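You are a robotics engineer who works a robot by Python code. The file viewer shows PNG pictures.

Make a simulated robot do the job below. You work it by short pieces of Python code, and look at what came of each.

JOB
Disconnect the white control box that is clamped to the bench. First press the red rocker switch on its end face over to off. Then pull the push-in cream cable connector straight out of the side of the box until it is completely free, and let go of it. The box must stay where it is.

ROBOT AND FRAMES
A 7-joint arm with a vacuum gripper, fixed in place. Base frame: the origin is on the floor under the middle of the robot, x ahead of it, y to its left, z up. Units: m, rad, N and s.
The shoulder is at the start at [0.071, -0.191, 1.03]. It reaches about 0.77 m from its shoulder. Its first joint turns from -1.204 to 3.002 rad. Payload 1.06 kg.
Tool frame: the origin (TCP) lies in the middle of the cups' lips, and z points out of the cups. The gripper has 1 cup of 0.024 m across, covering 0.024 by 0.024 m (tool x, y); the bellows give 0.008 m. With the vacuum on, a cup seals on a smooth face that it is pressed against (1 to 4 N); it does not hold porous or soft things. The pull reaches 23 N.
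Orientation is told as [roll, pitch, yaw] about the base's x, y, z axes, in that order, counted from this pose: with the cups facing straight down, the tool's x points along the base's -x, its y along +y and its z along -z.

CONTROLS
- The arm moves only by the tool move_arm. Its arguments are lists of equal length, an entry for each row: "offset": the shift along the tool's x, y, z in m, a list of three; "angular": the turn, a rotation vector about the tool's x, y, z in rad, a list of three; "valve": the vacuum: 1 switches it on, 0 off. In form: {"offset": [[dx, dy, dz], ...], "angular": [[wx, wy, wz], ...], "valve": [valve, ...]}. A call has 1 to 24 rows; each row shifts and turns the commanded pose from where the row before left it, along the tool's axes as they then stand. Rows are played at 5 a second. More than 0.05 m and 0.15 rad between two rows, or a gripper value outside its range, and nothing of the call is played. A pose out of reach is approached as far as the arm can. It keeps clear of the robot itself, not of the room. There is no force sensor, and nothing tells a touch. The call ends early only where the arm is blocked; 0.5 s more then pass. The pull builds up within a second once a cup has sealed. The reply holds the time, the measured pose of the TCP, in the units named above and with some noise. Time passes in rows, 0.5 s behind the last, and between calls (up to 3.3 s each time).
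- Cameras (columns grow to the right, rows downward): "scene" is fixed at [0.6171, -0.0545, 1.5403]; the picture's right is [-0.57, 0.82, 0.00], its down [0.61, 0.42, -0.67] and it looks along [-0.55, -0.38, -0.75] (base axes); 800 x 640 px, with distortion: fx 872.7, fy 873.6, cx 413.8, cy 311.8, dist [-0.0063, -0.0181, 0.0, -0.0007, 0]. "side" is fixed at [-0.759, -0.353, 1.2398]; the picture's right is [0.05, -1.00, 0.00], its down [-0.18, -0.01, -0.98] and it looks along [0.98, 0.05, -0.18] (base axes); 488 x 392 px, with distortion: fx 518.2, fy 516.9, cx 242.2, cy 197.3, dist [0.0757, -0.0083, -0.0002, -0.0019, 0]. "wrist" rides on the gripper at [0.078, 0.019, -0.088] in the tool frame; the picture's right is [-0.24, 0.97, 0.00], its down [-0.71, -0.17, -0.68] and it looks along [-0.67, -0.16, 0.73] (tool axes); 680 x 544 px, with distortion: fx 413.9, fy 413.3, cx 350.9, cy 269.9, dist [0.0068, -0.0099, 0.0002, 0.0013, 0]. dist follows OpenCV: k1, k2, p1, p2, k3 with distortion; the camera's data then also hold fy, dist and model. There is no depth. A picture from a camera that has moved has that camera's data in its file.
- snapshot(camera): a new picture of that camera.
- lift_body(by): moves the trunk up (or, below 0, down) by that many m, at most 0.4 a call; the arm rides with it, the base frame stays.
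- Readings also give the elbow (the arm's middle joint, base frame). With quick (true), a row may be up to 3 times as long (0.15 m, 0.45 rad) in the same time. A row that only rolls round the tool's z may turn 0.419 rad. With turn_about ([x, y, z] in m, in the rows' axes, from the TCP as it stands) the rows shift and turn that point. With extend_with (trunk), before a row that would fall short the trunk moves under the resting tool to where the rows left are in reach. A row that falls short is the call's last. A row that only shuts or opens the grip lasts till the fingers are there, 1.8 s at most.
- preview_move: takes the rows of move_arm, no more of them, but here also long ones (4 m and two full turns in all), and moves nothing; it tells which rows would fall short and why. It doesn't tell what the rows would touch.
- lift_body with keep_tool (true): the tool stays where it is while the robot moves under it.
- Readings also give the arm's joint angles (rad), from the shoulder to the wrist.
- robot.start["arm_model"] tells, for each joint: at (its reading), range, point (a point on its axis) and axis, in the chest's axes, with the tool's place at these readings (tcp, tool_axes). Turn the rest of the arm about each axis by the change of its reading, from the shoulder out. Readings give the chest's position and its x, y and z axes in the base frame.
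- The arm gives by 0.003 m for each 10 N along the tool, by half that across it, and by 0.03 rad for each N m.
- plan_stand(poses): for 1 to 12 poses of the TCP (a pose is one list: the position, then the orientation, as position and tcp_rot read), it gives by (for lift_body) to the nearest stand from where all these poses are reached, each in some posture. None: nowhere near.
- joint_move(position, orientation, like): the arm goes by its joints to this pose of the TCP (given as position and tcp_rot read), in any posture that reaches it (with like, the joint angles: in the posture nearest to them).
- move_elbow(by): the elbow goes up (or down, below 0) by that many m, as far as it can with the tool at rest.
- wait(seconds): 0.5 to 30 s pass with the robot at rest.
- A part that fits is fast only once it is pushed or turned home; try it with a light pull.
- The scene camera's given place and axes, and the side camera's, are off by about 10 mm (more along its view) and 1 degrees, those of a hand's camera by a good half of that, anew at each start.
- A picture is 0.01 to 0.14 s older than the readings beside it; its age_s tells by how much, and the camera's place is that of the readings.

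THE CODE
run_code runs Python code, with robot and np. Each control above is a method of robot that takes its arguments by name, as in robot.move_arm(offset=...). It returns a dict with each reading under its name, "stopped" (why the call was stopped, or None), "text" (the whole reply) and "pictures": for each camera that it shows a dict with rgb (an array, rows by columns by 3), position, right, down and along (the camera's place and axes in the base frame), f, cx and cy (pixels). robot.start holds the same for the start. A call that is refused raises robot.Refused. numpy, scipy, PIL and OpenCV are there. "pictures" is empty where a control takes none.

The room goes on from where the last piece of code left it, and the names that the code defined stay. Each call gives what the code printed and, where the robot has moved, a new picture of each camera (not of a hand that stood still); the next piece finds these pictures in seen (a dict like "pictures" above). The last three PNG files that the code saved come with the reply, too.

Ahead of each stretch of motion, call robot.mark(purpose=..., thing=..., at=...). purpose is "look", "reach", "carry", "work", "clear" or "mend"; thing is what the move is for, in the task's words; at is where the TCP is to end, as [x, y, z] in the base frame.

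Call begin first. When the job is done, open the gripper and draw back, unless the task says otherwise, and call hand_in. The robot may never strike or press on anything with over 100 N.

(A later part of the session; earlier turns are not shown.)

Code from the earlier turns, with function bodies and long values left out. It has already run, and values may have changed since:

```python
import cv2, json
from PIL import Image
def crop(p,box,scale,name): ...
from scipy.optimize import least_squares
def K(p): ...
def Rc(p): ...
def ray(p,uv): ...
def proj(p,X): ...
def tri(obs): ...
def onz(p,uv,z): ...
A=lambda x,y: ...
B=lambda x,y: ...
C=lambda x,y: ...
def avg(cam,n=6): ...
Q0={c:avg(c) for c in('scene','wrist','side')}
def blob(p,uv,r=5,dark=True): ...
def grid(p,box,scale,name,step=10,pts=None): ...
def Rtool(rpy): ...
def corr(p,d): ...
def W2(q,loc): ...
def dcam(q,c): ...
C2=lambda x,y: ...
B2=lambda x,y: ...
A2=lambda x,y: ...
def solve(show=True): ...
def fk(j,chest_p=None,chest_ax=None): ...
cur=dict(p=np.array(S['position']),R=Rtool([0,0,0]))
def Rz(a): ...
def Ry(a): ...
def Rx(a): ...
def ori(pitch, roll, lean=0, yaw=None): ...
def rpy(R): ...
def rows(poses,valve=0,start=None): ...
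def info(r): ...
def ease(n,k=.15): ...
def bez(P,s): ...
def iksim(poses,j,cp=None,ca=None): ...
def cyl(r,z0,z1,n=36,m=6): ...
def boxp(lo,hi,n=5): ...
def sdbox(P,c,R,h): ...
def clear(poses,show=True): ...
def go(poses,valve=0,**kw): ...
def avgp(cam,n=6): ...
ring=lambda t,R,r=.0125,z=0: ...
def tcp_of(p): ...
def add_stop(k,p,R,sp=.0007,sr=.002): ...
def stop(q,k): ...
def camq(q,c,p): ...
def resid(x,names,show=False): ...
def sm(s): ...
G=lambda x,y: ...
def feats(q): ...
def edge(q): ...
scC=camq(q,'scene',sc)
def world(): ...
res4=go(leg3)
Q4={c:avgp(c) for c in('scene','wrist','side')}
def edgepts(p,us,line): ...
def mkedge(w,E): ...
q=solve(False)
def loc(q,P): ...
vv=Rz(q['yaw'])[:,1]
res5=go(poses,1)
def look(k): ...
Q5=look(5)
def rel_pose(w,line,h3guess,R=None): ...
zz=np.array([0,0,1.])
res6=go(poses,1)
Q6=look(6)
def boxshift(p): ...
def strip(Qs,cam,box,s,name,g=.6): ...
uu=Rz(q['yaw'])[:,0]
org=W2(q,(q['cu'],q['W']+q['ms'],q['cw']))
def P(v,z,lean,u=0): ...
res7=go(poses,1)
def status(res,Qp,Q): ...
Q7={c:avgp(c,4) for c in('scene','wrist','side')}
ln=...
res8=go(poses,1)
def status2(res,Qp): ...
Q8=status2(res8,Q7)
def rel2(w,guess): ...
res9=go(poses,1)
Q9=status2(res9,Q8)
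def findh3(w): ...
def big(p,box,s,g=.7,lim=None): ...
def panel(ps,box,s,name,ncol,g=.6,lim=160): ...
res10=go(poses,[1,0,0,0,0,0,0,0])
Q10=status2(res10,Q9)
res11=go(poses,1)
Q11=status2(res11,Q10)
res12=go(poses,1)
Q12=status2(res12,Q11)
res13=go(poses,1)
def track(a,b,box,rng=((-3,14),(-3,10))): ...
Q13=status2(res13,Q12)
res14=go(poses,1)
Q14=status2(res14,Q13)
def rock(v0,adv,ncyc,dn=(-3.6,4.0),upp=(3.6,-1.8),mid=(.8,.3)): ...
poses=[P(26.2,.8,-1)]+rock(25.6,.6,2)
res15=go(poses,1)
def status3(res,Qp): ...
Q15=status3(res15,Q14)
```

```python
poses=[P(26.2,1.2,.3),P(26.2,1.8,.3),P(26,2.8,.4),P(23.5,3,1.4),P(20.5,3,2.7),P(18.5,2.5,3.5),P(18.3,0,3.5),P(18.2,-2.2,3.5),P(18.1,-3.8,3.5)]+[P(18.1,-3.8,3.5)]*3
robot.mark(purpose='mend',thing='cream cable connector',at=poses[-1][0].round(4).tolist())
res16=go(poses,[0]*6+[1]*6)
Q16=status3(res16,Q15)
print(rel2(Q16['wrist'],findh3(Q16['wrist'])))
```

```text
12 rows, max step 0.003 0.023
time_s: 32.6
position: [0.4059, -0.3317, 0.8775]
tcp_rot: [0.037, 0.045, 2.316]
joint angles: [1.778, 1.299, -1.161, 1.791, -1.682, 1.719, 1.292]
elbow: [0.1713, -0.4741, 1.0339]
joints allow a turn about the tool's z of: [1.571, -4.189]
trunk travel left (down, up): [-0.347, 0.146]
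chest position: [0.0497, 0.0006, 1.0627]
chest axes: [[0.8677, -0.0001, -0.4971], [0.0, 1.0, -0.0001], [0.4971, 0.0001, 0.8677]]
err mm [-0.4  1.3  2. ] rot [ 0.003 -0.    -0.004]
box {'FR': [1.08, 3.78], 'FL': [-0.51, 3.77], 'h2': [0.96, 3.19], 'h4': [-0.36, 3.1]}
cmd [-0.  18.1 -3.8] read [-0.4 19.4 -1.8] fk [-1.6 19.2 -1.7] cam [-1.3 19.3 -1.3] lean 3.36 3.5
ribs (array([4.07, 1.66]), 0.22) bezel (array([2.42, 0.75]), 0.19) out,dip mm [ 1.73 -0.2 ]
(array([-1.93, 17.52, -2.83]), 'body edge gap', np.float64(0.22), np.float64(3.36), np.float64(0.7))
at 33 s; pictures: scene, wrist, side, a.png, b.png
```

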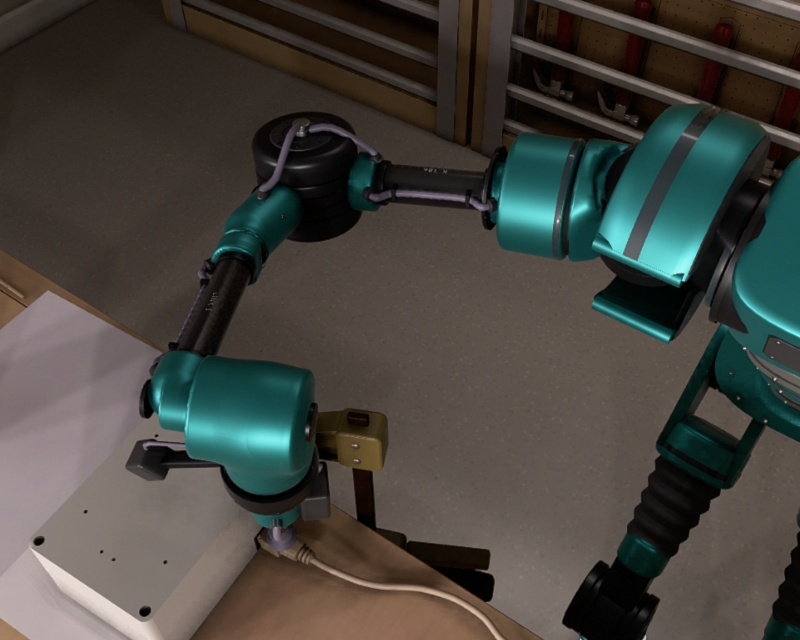

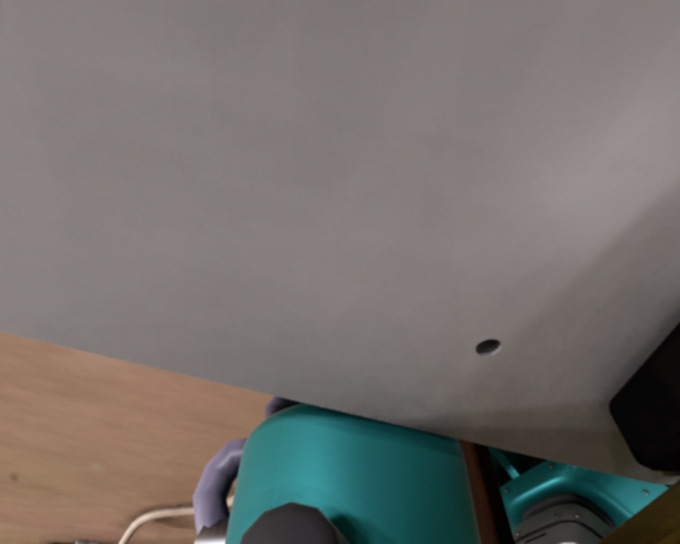

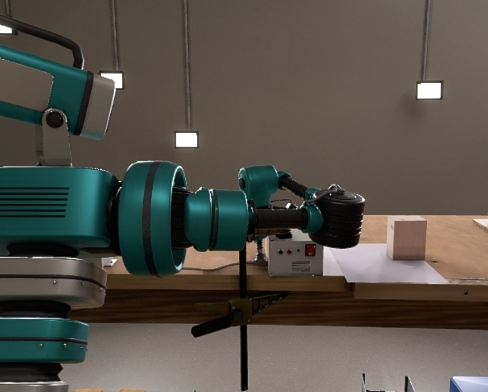

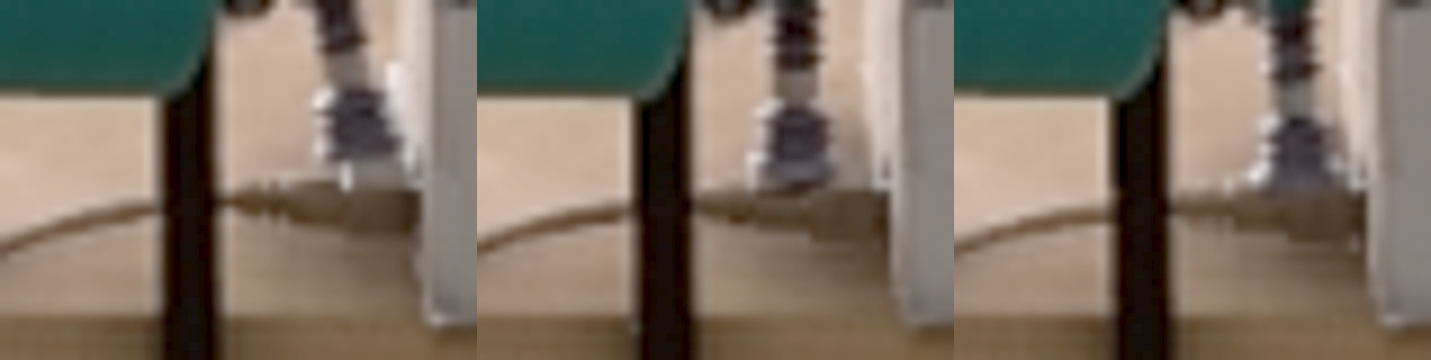

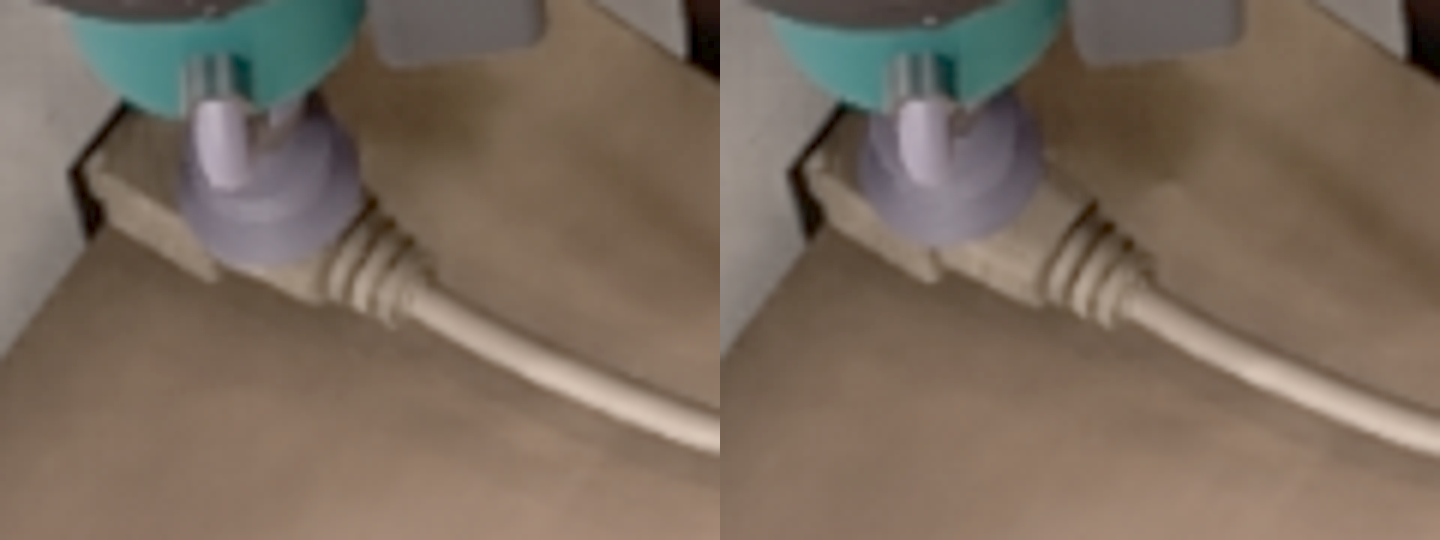

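```python
panel([Qx['scene'] for Qx in(Q4,Q10,Q12,Q14,Q15,Q16)],(248,524,282,560),15,'a.png',3,1,150)
panel([Qx['side'] for Qx in(Q4,Q10,Q12,Q14,Q15,Q16)],(230,252,272,272),12,'b.png',3,1,150)
def cab(Qx):
    g=cv2.GaussianBlur(Qx['side']['rgb'].astype(float).mean(2),(0,0),.5);out=[]
    for u in(228,232,236,247,250):
        c=g[254:272,u];bg=np.linspace(c[0],c[-1],len(c));d=np.clip(bg-c,0,None);d=np.clip(d-.4*d.max(),0,None);out.append(254+(d*np.arange(len(c))).sum()/max(d.sum(),1e-9))
    return np.array(out)
for nm,Qx in zip('9 10 11 12 13 14 15 16'.split(),(Q9,Q10,Q11,Q12,Q13,Q14,Q15,Q16)):
    dip=(cab(Qx)-cab(Q4))/.41
    rb=track(Q4['scene'],Qx['scene'],(290,545,310,564))[0];bz=track(Q4['scene'],Qx['scene'],(247,535,255,552),((-1,6),(-1,4)))[0]
    d=dip[3:].mean();print(nm,dip.round(1),'out,du',np.linalg.solve(np.array([[.97,-.75],[.59,.95]]),rb-bz-d*np.array([.15,.57])).round(2))
```

```text
9 [1.2 1.1 1.6 3.5 2.6] out,du [ 0.41 -0.27]
10 [1.2 1.5 2.  3.5 2.7] out,du [ 0.33 -0.25]
11 [1.1 1.5 2.  3.9 3. ] out,du [ 0.3  -0.37]
12 [-1.4 -1.  -0.8  0.3 -0.1] out,du [0.92 0.02]
13 [-1.3 -1.  -0.9  0.4 -0.2] out,du [ 0.9  -0.01]
14 [-0.7 -0.3  0.1  1.5  0.7] out,du [ 0.91 -0.48]
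15 [-0.3  0.2  0.3  1.8  1.7] out,du [ 0.64 -0.82]
16 [0.4 0.9 0.6 2.2 1.7] out,du [ 0.85 -0.72]
at 33 s; pictures: a.png, b.png
```

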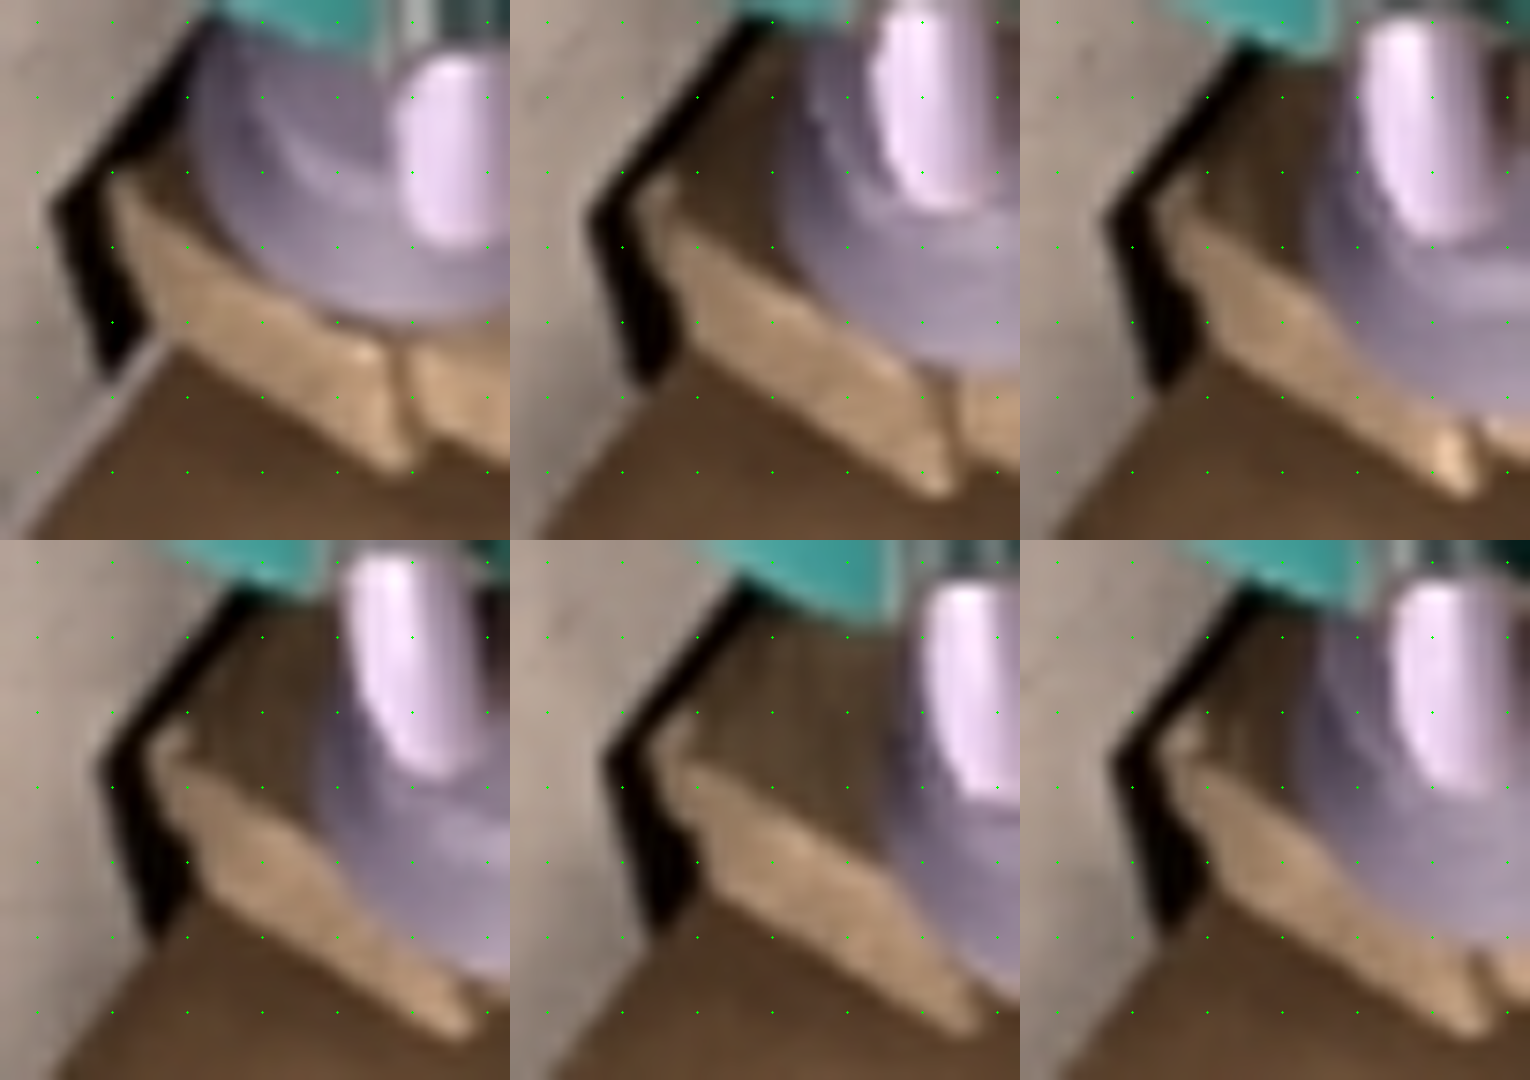

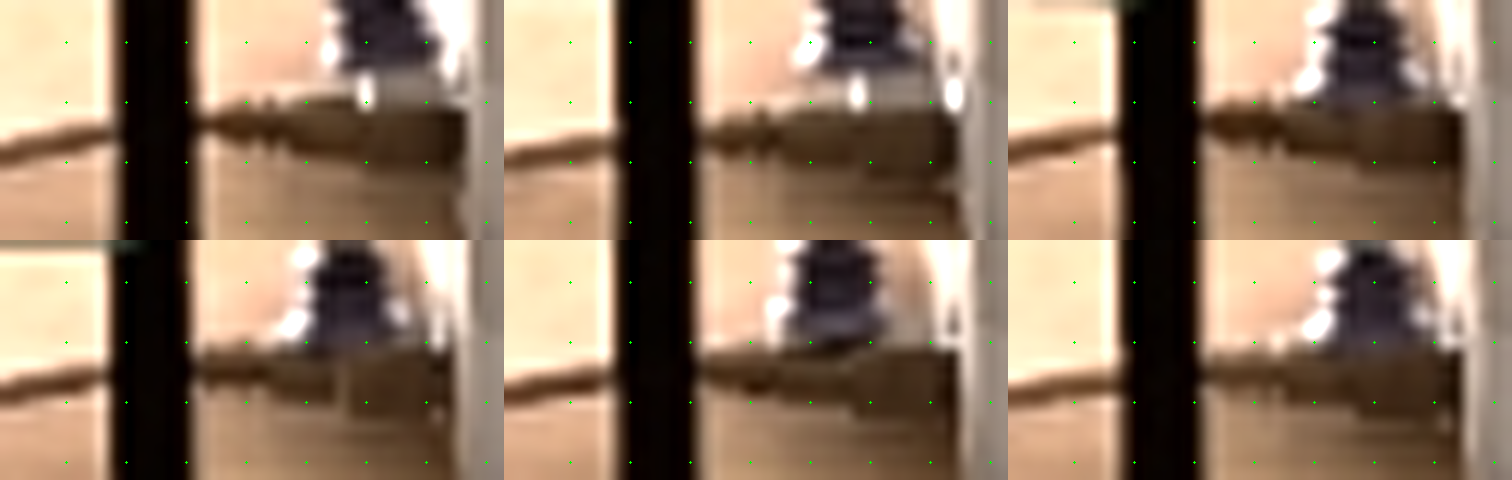

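```python
poses=[P(*a) for a in[(19.5,-3.4,3.0),(20.8,-3,2.3),(21.5,-2.6,1.5),(22,-2.2,.7),(22.6,-1.9,-.1),(23.2,-1.6,-.9),(23.8,-1.4,-1.7),(24.4,-1.2,-2.5)]]
robot.mark(purpose='work',thing='cream cable connector',at=poses[-1][0].round(4).tolist())
res17=go(poses,1)
def status4(res,Qs):
    Q={c:avgp(c,6) for c in('scene','wrist','side')}
    print('box',{k:v for k,v in boxshift(Q['scene']).items() if k in('FR','FL','h2','h4')})
    print('cmd',loc(q,cur['p']).round(1),'read',loc(q,np.array(res['position'])).round(1),'fk',loc(q,fk(res['joint angles'],res['chest position'],res['chest axes'])[0]).round(1),'cam',loc(q,tcp_of(Q['wrist'])[0]).round(1),'lean',ln(tcp_of(Q['wrist'])[1]).round(2),ln(cur['R']).round(2))
    rb=track(Q4['scene'],Q['scene'],(290,545,310,564),((-2,45),(-3,28)));bz=track(Q4['scene'],Q['scene'],(247,535,255,552),((-1,7),(-1,4)))
    dip=(cab(Q)-cab(Q4))/.41;d=dip[3:].mean()
    print('ribs',rb,'bezel',bz,'dip',dip.round(1),'out,du',np.linalg.solve(np.array([[.97,-.75],[.59,.95]]),rb[0]-bz[0]-d*np.array([.15,.57])).round(2))
    try: print(rel2(Q['wrist'],findh3(Q['wrist'])))
    except Exception as e: print(e)
    panel([Qx['scene'] for Qx in Qs+[Q]],(248,518,328,582),9,'a.png',2,1,150)
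    panel([Qx['side'] for Qx in Qs+[Q]],(226,232,274,274),14,'b.png',2,1,170)
    return Q
Q17=status4(res17,[Q16])
```

```text
8 rows, max step 0.0015 0.014
time_s: 34.6
position: [0.4047, -0.3284, 0.8788]
tcp_rot: [-0.02, -0.017, 2.315]
joint angles: [1.754, 1.318, -1.147, 1.775, -1.611, 1.67, 1.264]
elbow: [0.1679, -0.4786, 1.0309]
joints allow a turn about the tool's z of: [1.745, -4.189]
trunk travel left (down, up): [-0.347, 0.146]
chest position: [0.05, 0.0001, 1.0626]
chest axes: [[0.8675, 0.0002, -0.4974], [0.0, 1.0, 0.0004], [0.4974, -0.0004, 0.8675]]
err mm [-1.3 -1.7  0.7] rot [-0.018 -0.005 -0.004]
box {'FR': [0.98, 4.45], 'FL': [-0.53, 4.46], 'h2': [0.97, 3.91], 'h4': [-0.34, 3.85]}
cmd [ 0.  24.4 -1.2] read [-1.4 22.8 -0.5] fk [-1.6 23.7 -1.6] cam [-0.9 24.2 -1.5] lean -1.49 -2.5
ribs (array([5.27, 2.36]), 0.25) bezel (array([3.12, 1.18]), 0.2) dip [1.  1.1 0.8 3.5 2.8] out,du [ 0.84 -1.16]
(array([-2.04, 21.04, -2.74]), 'body edge gap', np.float64(-0.86), np.float64(-1.49), np.float64(0.6))
at 35 s; pictures: scene, wrist, side, a.png, b.png
```

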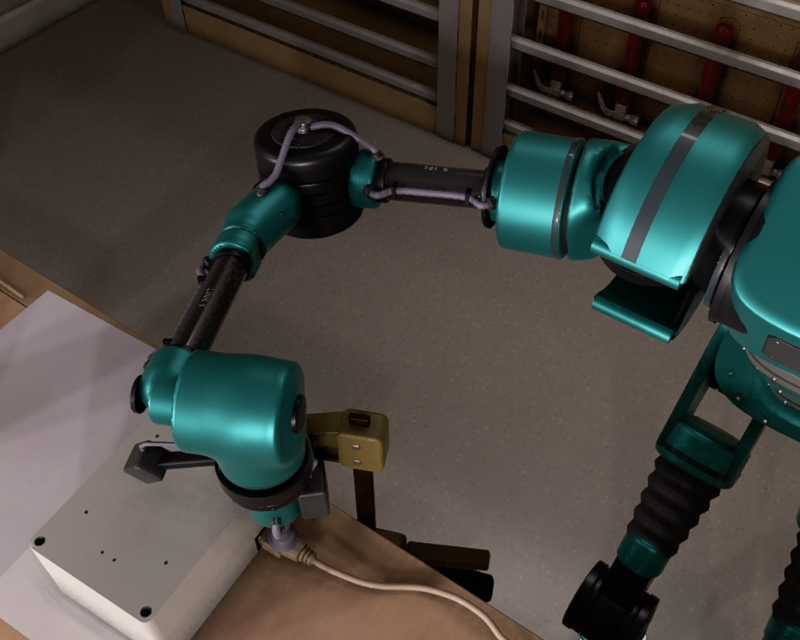

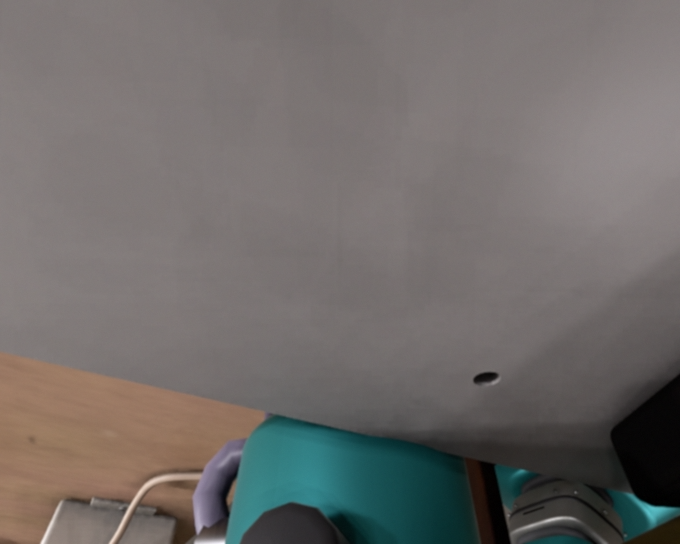

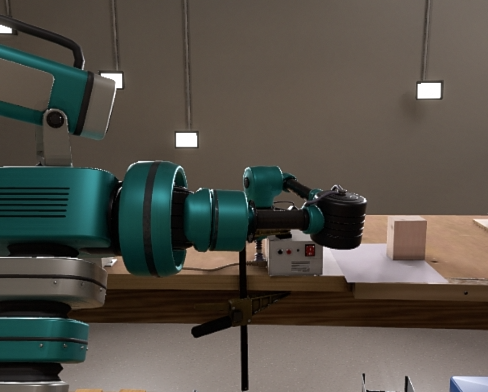

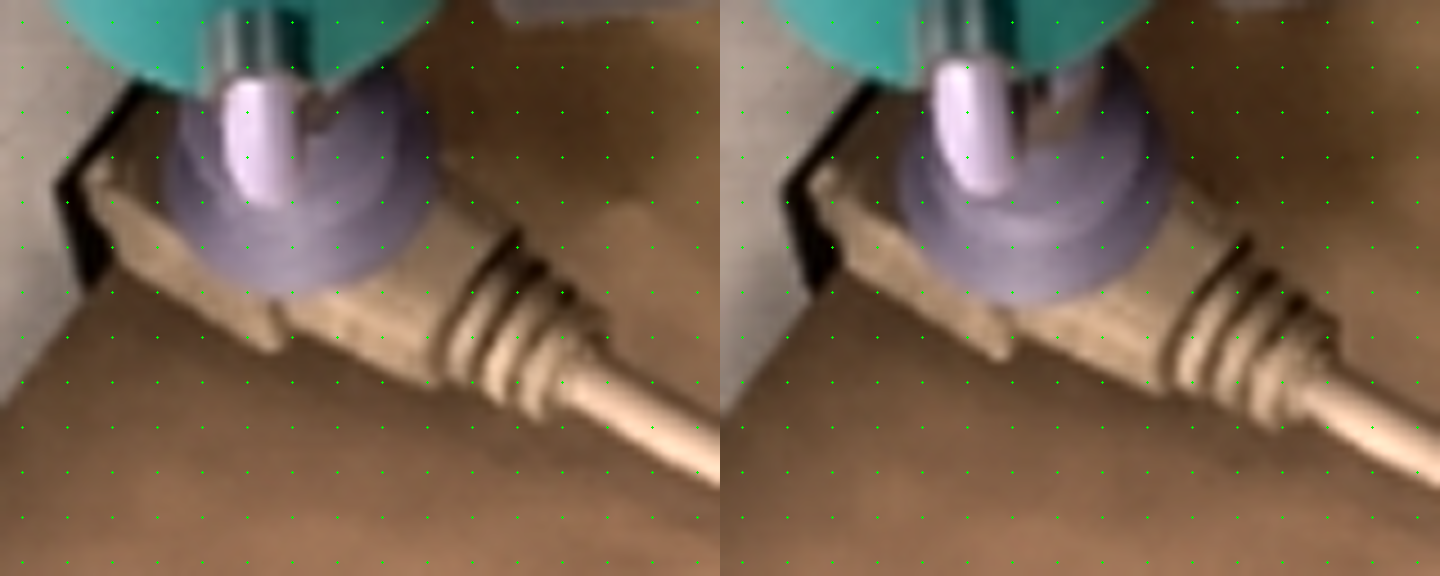

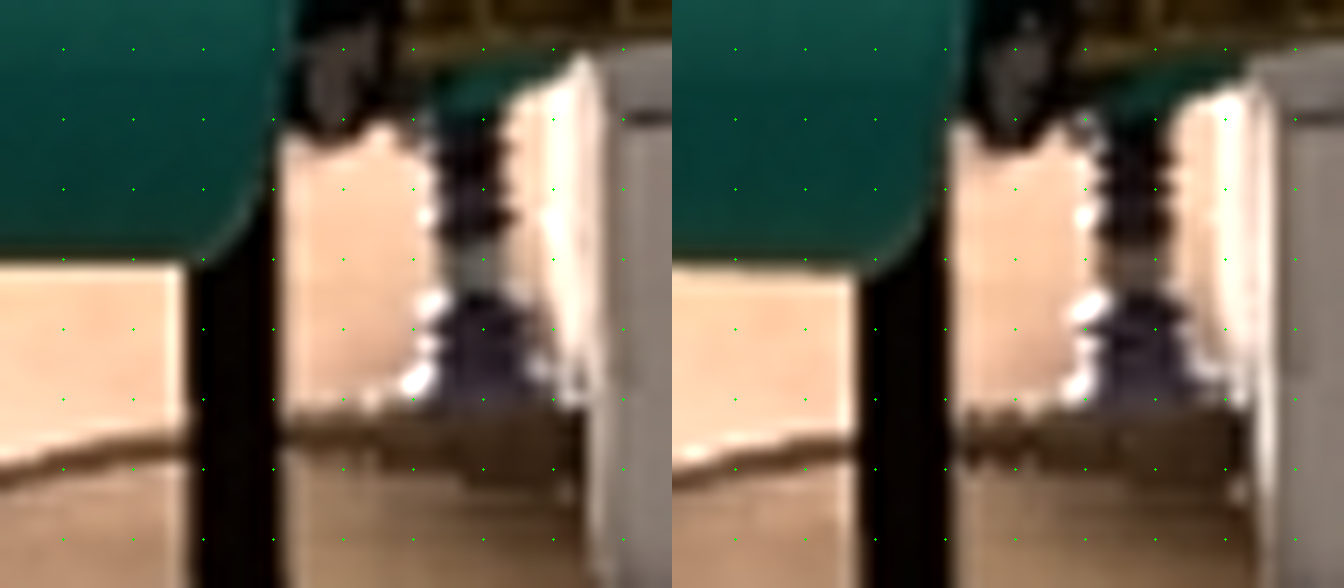

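```python
from scipy.ndimage import map_coordinates as mc
def lip(Qx,guess):
    im=Qx['scene']['rgb'].astype(float);s=cv2.GaussianBlur((im[...,2]-im[...,0])/(im.mean(2)+10),(0,0),.6)
    c=np.array(guess,float)
    for it in range(3):
        pts=[]
        for a in np.radians(np.arange(-5,186,8)):
            r=np.arange(11,20,.1);d=np.array([np.cos(a),np.sin(a)*.93]);val=mc(s,[c[1]+r*d[1],c[0]+r*d[0]],order=1)
            g=-np.gradient(val);g=np.clip(g-.5*g.max(),0,None);pts.append(c+d*(g*r).sum()/g.sum())
        pts=np.array(pts);f=least_squares(lambda x:np.hypot(pts[:,0]-x[0],(pts[:,1]-x[1])/.93)-15.3,c,loss='soft_l1',f_scale=.2);c=f.x
    return c
ALL=dict(zip('4 5 6 7 8 9 10 11 12 13 14 15 16 17'.split(),zip((Q4,Q5,Q6,Q7,Q8,Q9,Q10,Q11,Q12,Q13,Q14,Q15,Q16,Q17),(res4,res5,res6,res7,res8,res9,res10,res11,res12,res13,res14,res15,res16,res17))))
for nm,(Qx,r) in ALL.items():
    rp=rel2(Qx['wrist'],findh3(Qx['wrist']));b=boxshift(Qx['scene'])
    yaw_=(b['FR'][0]-b['FL'][0])/105;sh=(b['FR'][1]+b['FL'][1])/2-yaw_*116;shx=b['FL'][0]-yaw_*10
    Pw=org+(uu*rp[0][0]+vv*rp[0][1]+zz*rp[0][2])/1000
    bz=track(Q4['scene'],Qx['scene'],(247,535,255,552),((-1,7),(-1,4)))[0]
    pr=proj(scC,Pw)[0]+np.array([.97,.59])*sh+np.array([-.75,.95])*shx
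    c=lip(Qx,pr)
    fitting=track(Q10['scene'],Qx['scene'],(268,514,284,530),((-6,9),(-3,12)))[0]
    print(nm,'tcp',rp[0],'lean',rp[2],'sh',round(sh,2),'lip',c.round(2),'lip-tcp px',(c-pr).round(2),'lip-bezel',(c-bz).round(2),'roll',r['chest axes'][1][2],'fit',fitting)
panel([Qx['side'] for Qx in(Q4,Q5,Q6,Q9,Q10,Q11,Q13,Q14,Q16,Q17)],(250,234,270,268),15,'a.png',5,1,200)
```

```text
4 tcp [-0.42 14.68  5.74] lean 3.72 sh 0.06 lip [275.37 531.06] lip-tcp px [-0.56  0.71] lip-bezel [275.37 531.06] roll 0.0 fit [2.75 4.  ]
5 tcp [ 0.09 14.07 -2.38] lean 3.16 sh 0.07 lip [275.98 535.39] lip-tcp px [-0.19  0.26] lip-bezel [275.98 535.46] roll -0.0004 fit [3.62 8.4 ]
6 tcp [-0.75 15.02 -4.26] lean 4.46 sh 1.41 lip [278.   536.93] lip-tcp px [-1.5   0.46] lip-bezel [276.5  536.41] roll 0.0012 fit [ 6.08 11.05]
7 tcp [-0.9  15.52 -3.28] lean 3.11 sh 1.71 lip [278.2 536.5] lip-tcp px [-2.19  0.45] lip-bezel [276.31 536.13] roll 0.0007 fit [4.58 8.48]
8 tcp [-0.98 15.47 -2.28] lean 2.3 sh 1.42 lip [278.03 535.94] lip-tcp px [-1.91  0.69] lip-bezel [276.39 535.64] roll 0.0002 fit [3.18 6.42]
9 tcp [-1.28 16.   -2.36] lean 0.41 sh 1.68 lip [278.05 536.33] lip-tcp px [-2.85  0.8 ] lip-bezel [276.23 535.64] roll 0.0009 fit [0.5  4.34]
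10 tcp [-1.15 19.21  3.83] lean 1.7 sh 1.33 lip [280.28 534.28] lip-tcp px [-2.45  0.52] lip-bezel [278.69 533.74] roll 0.0 fit [-0.  0.]
11 tcp [-0.9  19.01 -2.88] lean 1.73 sh 1.62 lip [281.17 539.28] lip-tcp px [-2.32  1.3 ] lip-bezel [279.56 538.6 ] roll -0.0001 fit [1.54 4.73]
12 tcp [-1.4  19.69 -1.38] lean -0.34 sh 1.77 lip [281.46 537.84] lip-tcp px [-3.15  0.9 ] lip-bezel [279.4  537.19] roll 0.0006 fit [-1.5   1.37]
13 tcp [-1.32 20.7  -1.15] lean -0.12 sh 2.02 lip [281.87 538.46] lip-tcp px [-3.86  0.83] lip-bezel [279.56 537.69] roll 0.001 fit [-1.38  1.27]
14 tcp [-1.88 22.83 -1.44] lean 0.48 sh 2.46 lip [283.23 539.45] lip-tcp px [-5.65  0.92] lip-bezel [280.35 538.45] roll 0.0011 fit [-1.08  0.76]
15 tcp [-1.41 24.82 -0.71] lean 4.34 sh 2.06 lip [287.15 540.64] lip-tcp px [-2.8  1.1] lip-bezel [284.66 539.89] roll -0.0001 fit [3.33 2.95]
16 tcp [-1.93 17.52 -2.83] lean 0.22 sh 2.02 lip [280.63 536.43] lip-tcp px [-2.84  0.45] lip-bezel [278.21 535.68] roll -0.0001 fit [0.55 2.77]
17 tcp [-2.04 21.04 -2.74] lean -0.86 sh 2.79 lip [282.17 537.36] lip-tcp px [-5.53 -0.96] lip-bezel [279.05 536.18] roll 0.0004 fit [-0.58  0.89]
at 35 s; pictures: a.png
```

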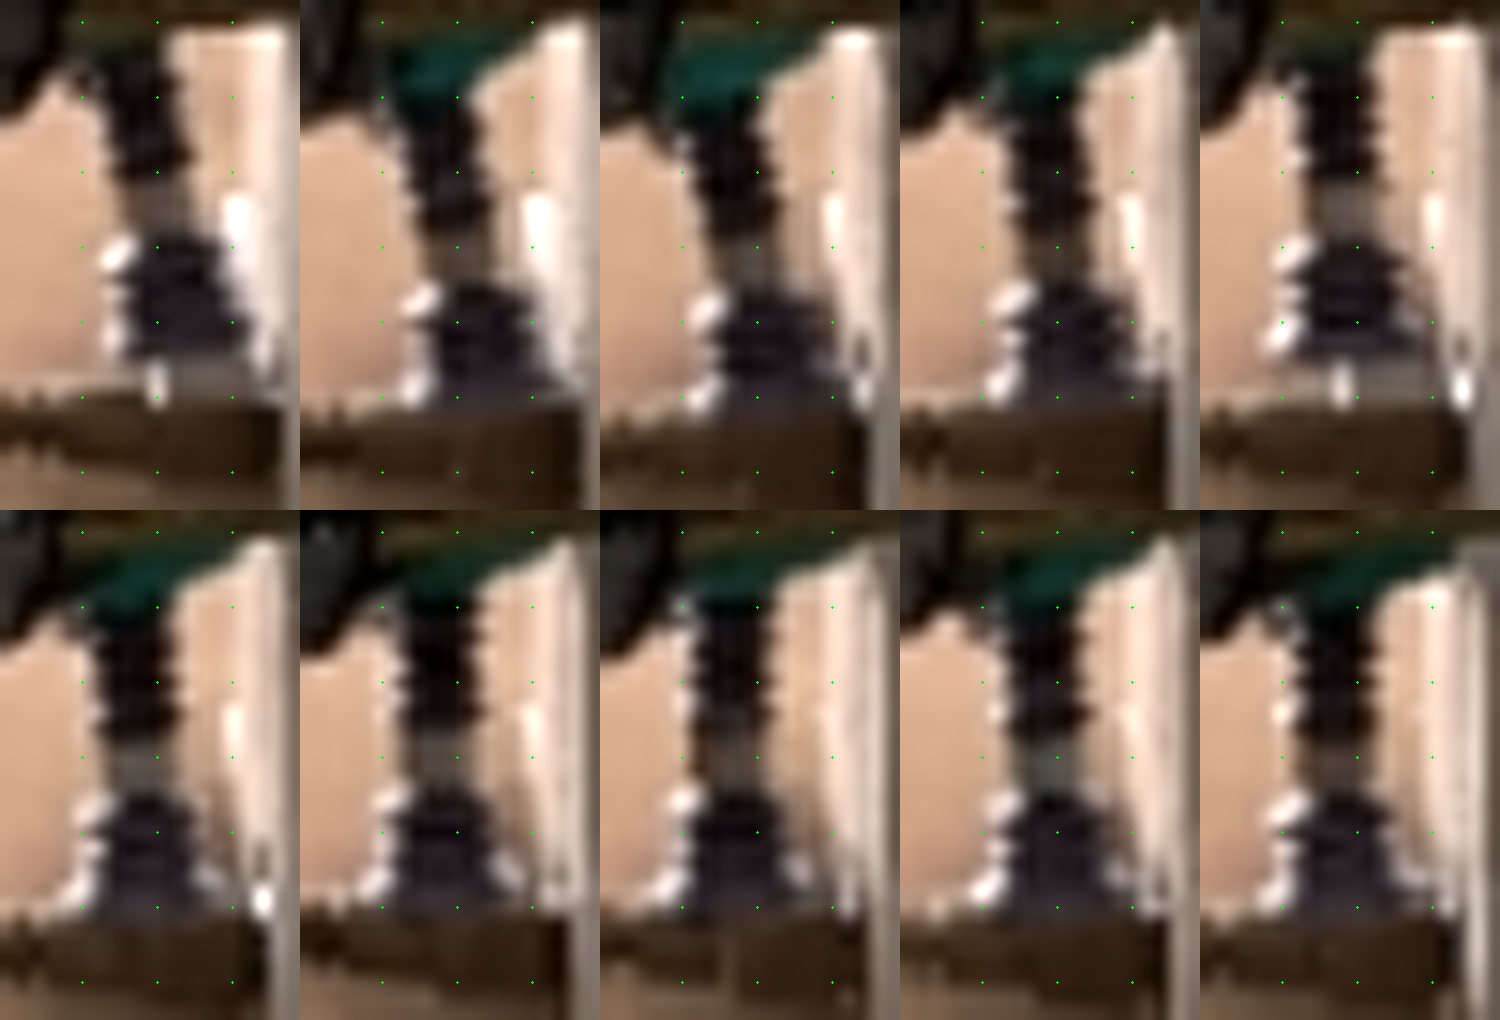

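```python
poses=[P(*a) for a in[(23,-.8,-1.2),(22,.8,0),(21.8,2.2,.3),(21.8,3,.3)]]
robot.mark(purpose='work',thing='cream cable connector',at=poses[-1][0].round(4).tolist())
res18=go(poses,1)
def lipoff(Q):
    fit=track(Q10['scene'],Q['scene'],(268,514,284,530),((-8,25),(-6,20)))[0];l=ln(tcp_of(Q['wrist'])[1])
    base=np.array([283.84-1.14*l,537.7-1.082*l])+fit;c=lip(Q,base)
    bz=track(Q4['scene'],Q['scene'],(247,535,255,552),((-1,7),(-1,4)))[0];rb=track(Q4['scene'],Q['scene'],(290,545,310,564),((-2,45),(-3,28)))[0]
    print('lip offset px',(c-base).round(2),'lip-bezel',(c-bz).round(2),'lip-ribs',(c-rb).round(2))
Q18=status4(res18,[Q17]);lipoff(Q16);lipoff(Q17);lipoff(Q18)
```

```text
4 rows, max step 0.0019 0.023
time_s: 35.6
position: [0.4057, -0.3292, 0.8798]
tcp_rot: [-0.002, 0.002, 2.314]
joint angles: [1.763, 1.311, -1.145, 1.78, -1.632, 1.691, 1.274]
elbow: [0.1686, -0.4768, 1.0288]
joints allow a turn about the tool's z of: [1.745, -4.189]
trunk travel left (down, up): [-0.347, 0.146]
chest position: [0.0502, 0.0003, 1.0626]
chest axes: [[0.8674, 0.0001, -0.4976], [0.0, 1.0, 0.0002], [0.4976, -0.0001, 0.8674]]
err mm [-0.4  0.1 -2.5] rot [ 0.005 -0.003 -0.005]
box {'FR': [0.88, 3.97], 'FL': [-0.53, 3.94], 'h2': [0.85, 3.46], 'h4': [-0.3, 3.42]}
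cmd [-0.  21.8  3. ] read [-0.4 21.9  0.5] fk [-1.  22.5  0.5] cam [-1.3 24.4  0.2] lean 0.03 0.3
ribs (array([4.39, 1.78]), 0.22) bezel (array([2.75, 1.01]), 0.18) dip [-1.2 -0.8 -0.4  1.   0.2] out,du [ 1.33 -0.36]
(array([-1.58, 20.66, -1.16]), 'body edge gap', np.float64(0.19), np.float64(0.03), np.float64(0.6))
lip offset px [ 0.07 -0.4 ] lip-bezel [278.21 535.68] lip-ribs [276.56 534.77]
lip offset px [-2.8 -2.8] lip-bezel [279.03 536.22] lip-ribs [276.88 535.04]
lip offset px [-2.18 -1.81] lip-bezel [278.66 536.12] lip-ribs [277.02 535.35]
at 36 s; pictures: scene, wrist, side, a.png, b.png
```

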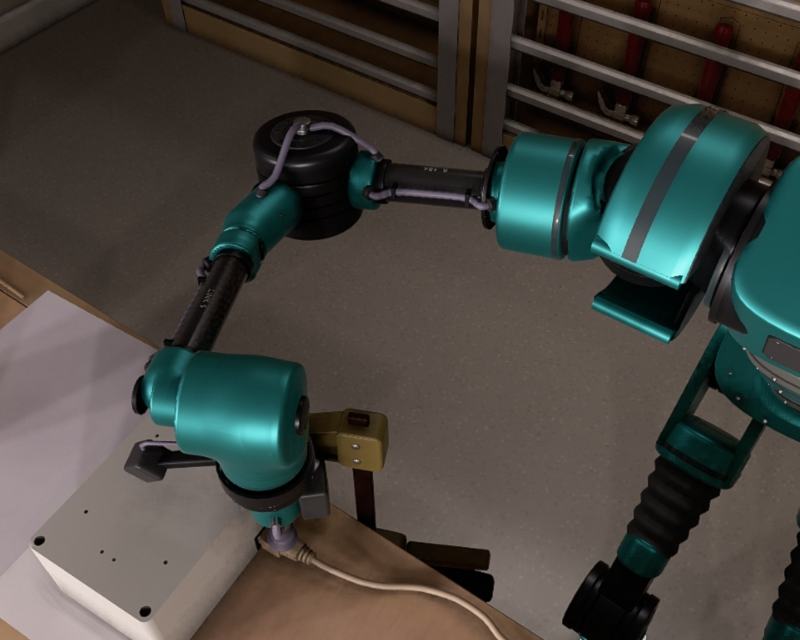

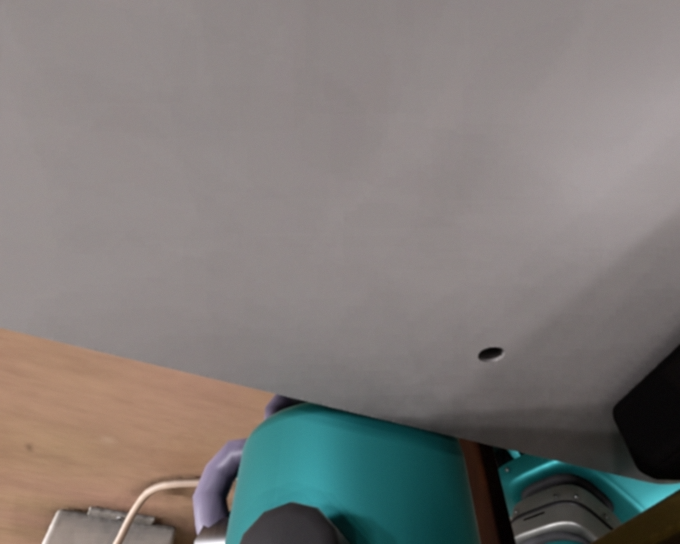

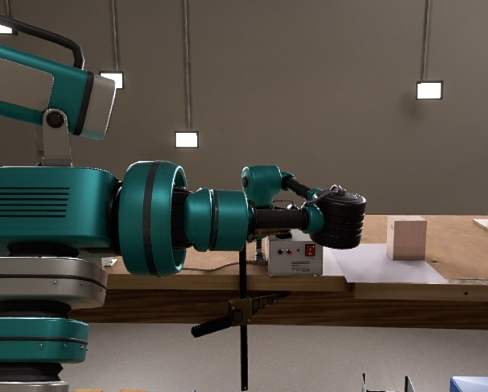

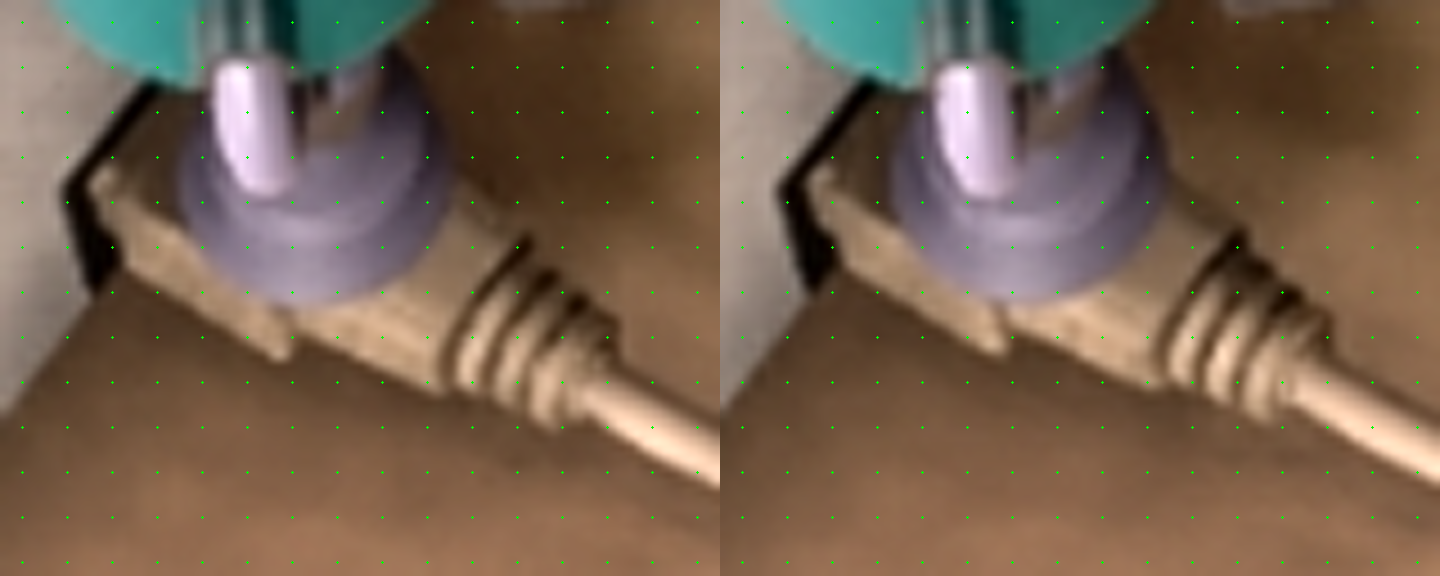

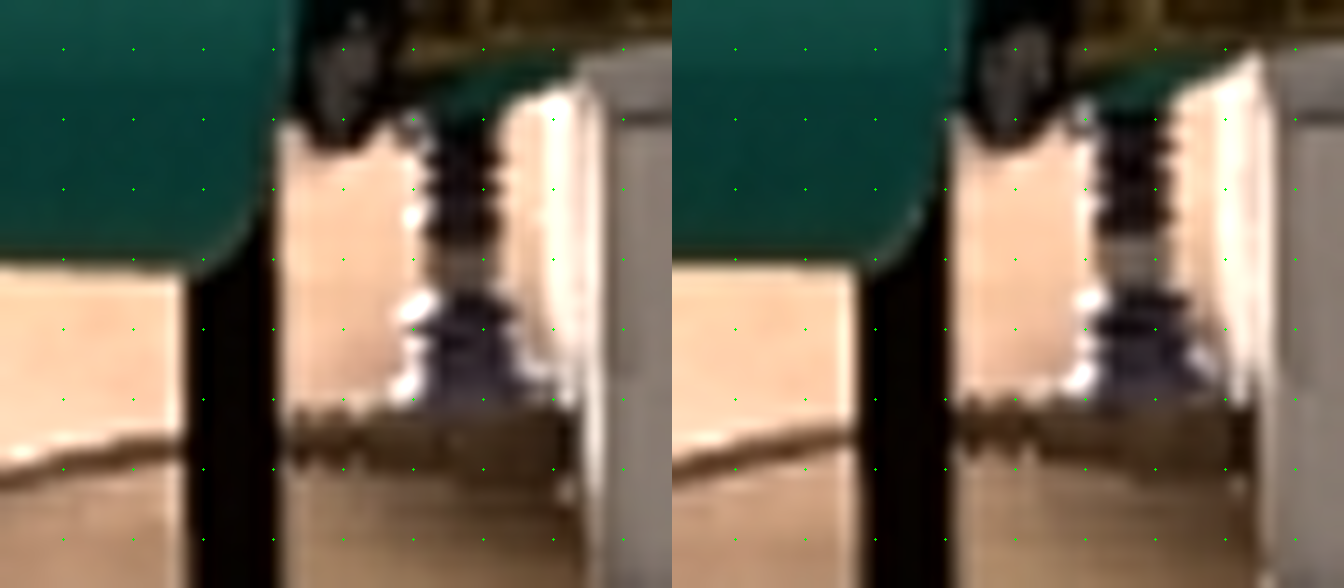

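```python
Q18b={c:avgp(c,20) for c in('scene','side')}
def purple(p,box,s):
    im=p['rgb'][box[1]:box[3],box[0]:box[2]].astype(np.float32);v=(im[...,2]-im[...,0])/(im.mean(2)+15)
    v=cv2.resize(v,None,fx=s,fy=s,interpolation=cv2.INTER_CUBIC);return np.repeat((255*np.clip((v+.45)/.65,0,1)).astype(np.uint8)[...,None],3,2)
ps=[Q4['side'],Q10['side'],Q16['side'],Q17['side'],Q18b['side']];box=(251,244,270,266)
Image.fromarray(np.concatenate([np.concatenate([big(p,box,16,.8,230) for p in ps],1),np.concatenate([purple(p,box,16) for p in ps],1)],0)).save('a.png')
panel([Q15['scene'],Q16['scene'],Q18b['scene']],(262,514,306,560),12,'b.png',3,1.2,130)
```

```text
at 36 s; pictures: a.png, b.png
```

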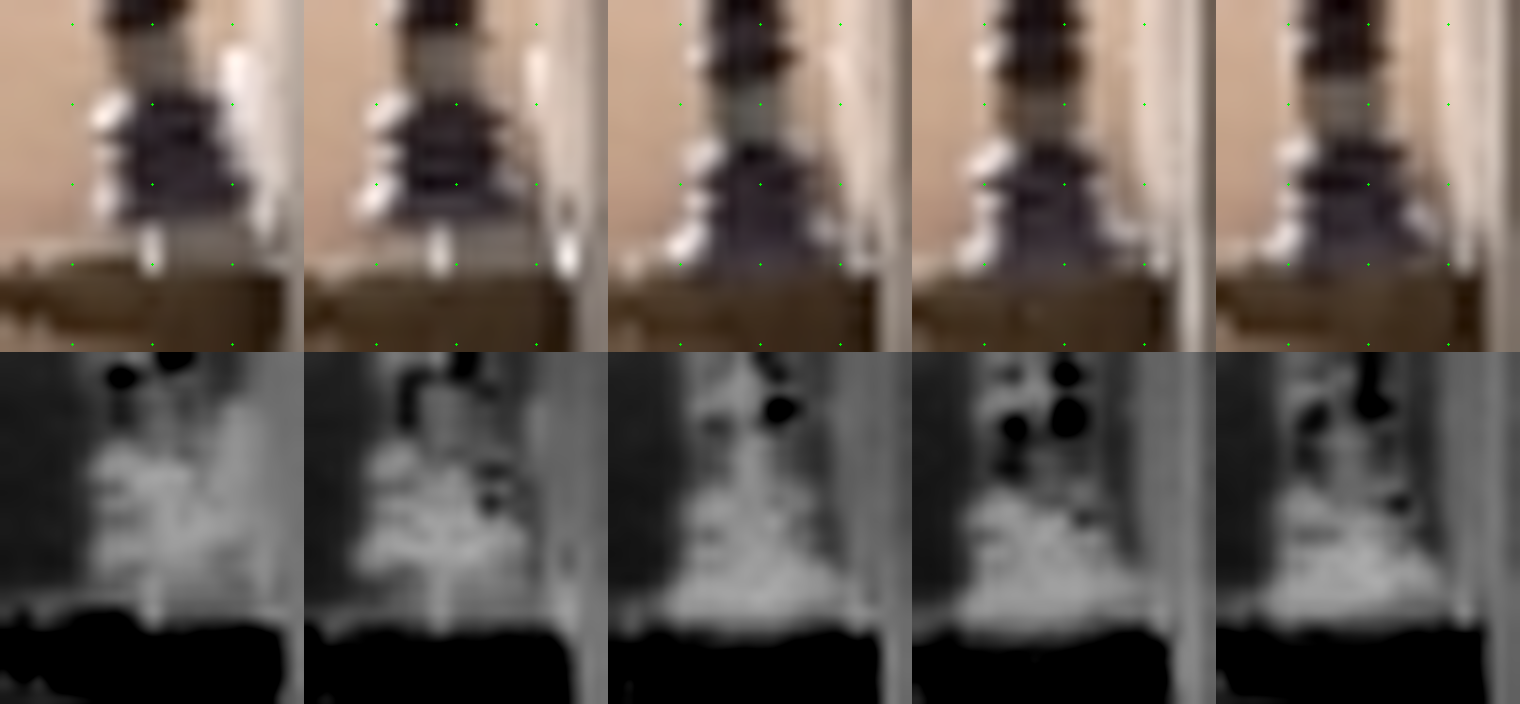

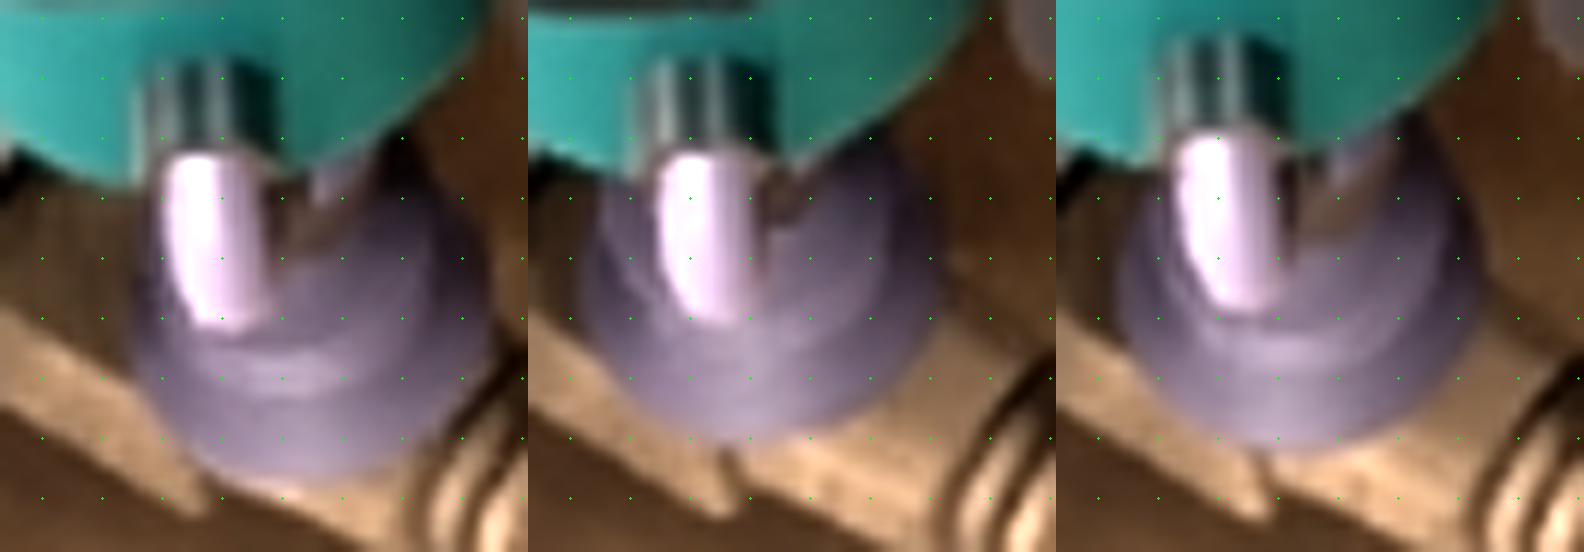

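```python
poses=[P(*a) for a in[(22.4,4,0),(22.8,4.4,0),(24,1.8,.3),(25.1,0,.8),(25.7,-1.5,1.4),(26.1,-2.8,2)]]
robot.mark(purpose='work',thing='cream cable connector',at=poses[-1][0].round(4).tolist())
res19=go(poses,1)
Q19=status4(res19,[Q18]);lipoff(Q19)
```

```text
6 rows, max step 0.0029 0.01
time_s: 37.0
position: [0.405, -0.3267, 0.8783]
tcp_rot: [0.019, 0.025, 2.313]
joint angles: [1.766, 1.293, -1.147, 1.791, -1.663, 1.709, 1.299]
elbow: [0.1729, -0.4731, 1.0304]
joints allow a turn about the tool's z of: [1.571, -4.189]
trunk travel left (down, up): [-0.347, 0.146]
chest position: [0.0502, -0.0009, 1.0638]
chest axes: [[0.8675, 0.0003, -0.4974], [0.0, 1.0, 0.0007], [0.4974, -0.0006, 0.8675]]
err mm [-0.9 -1.7  1.8] rot [ 0.004 -0.001 -0.006]
box {'FR': [0.92, 4.55], 'FL': [-0.5, 4.56], 'h2': [0.99, 4.04], 'h4': [-0.43, 3.86]}
cmd [-0.  26.1 -2.8] read [-1.  24.4 -1. ] fk [-0.1 24.1 -0.3] cam [-0.9 24.2 -1.5] lean 1.86 2.0
ribs (array([5.2 , 4.69]), 0.29) bezel (array([3.2 , 1.28]), 0.17) dip [1.1 1.5 2.4 4.6 3.7] out,du [1.53 0.14]
(array([-1.07, 21.64, -2.9 ]), 'body edge gap', np.float64(2.91), np.float64(1.86), np.float64(0.7))
lip offset px [-2.27 -0.66] lip-bezel [279.12 538.94] lip-ribs [277.12 535.53]
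at 37 s; pictures: scene, wrist, side, a.png, b.png
```

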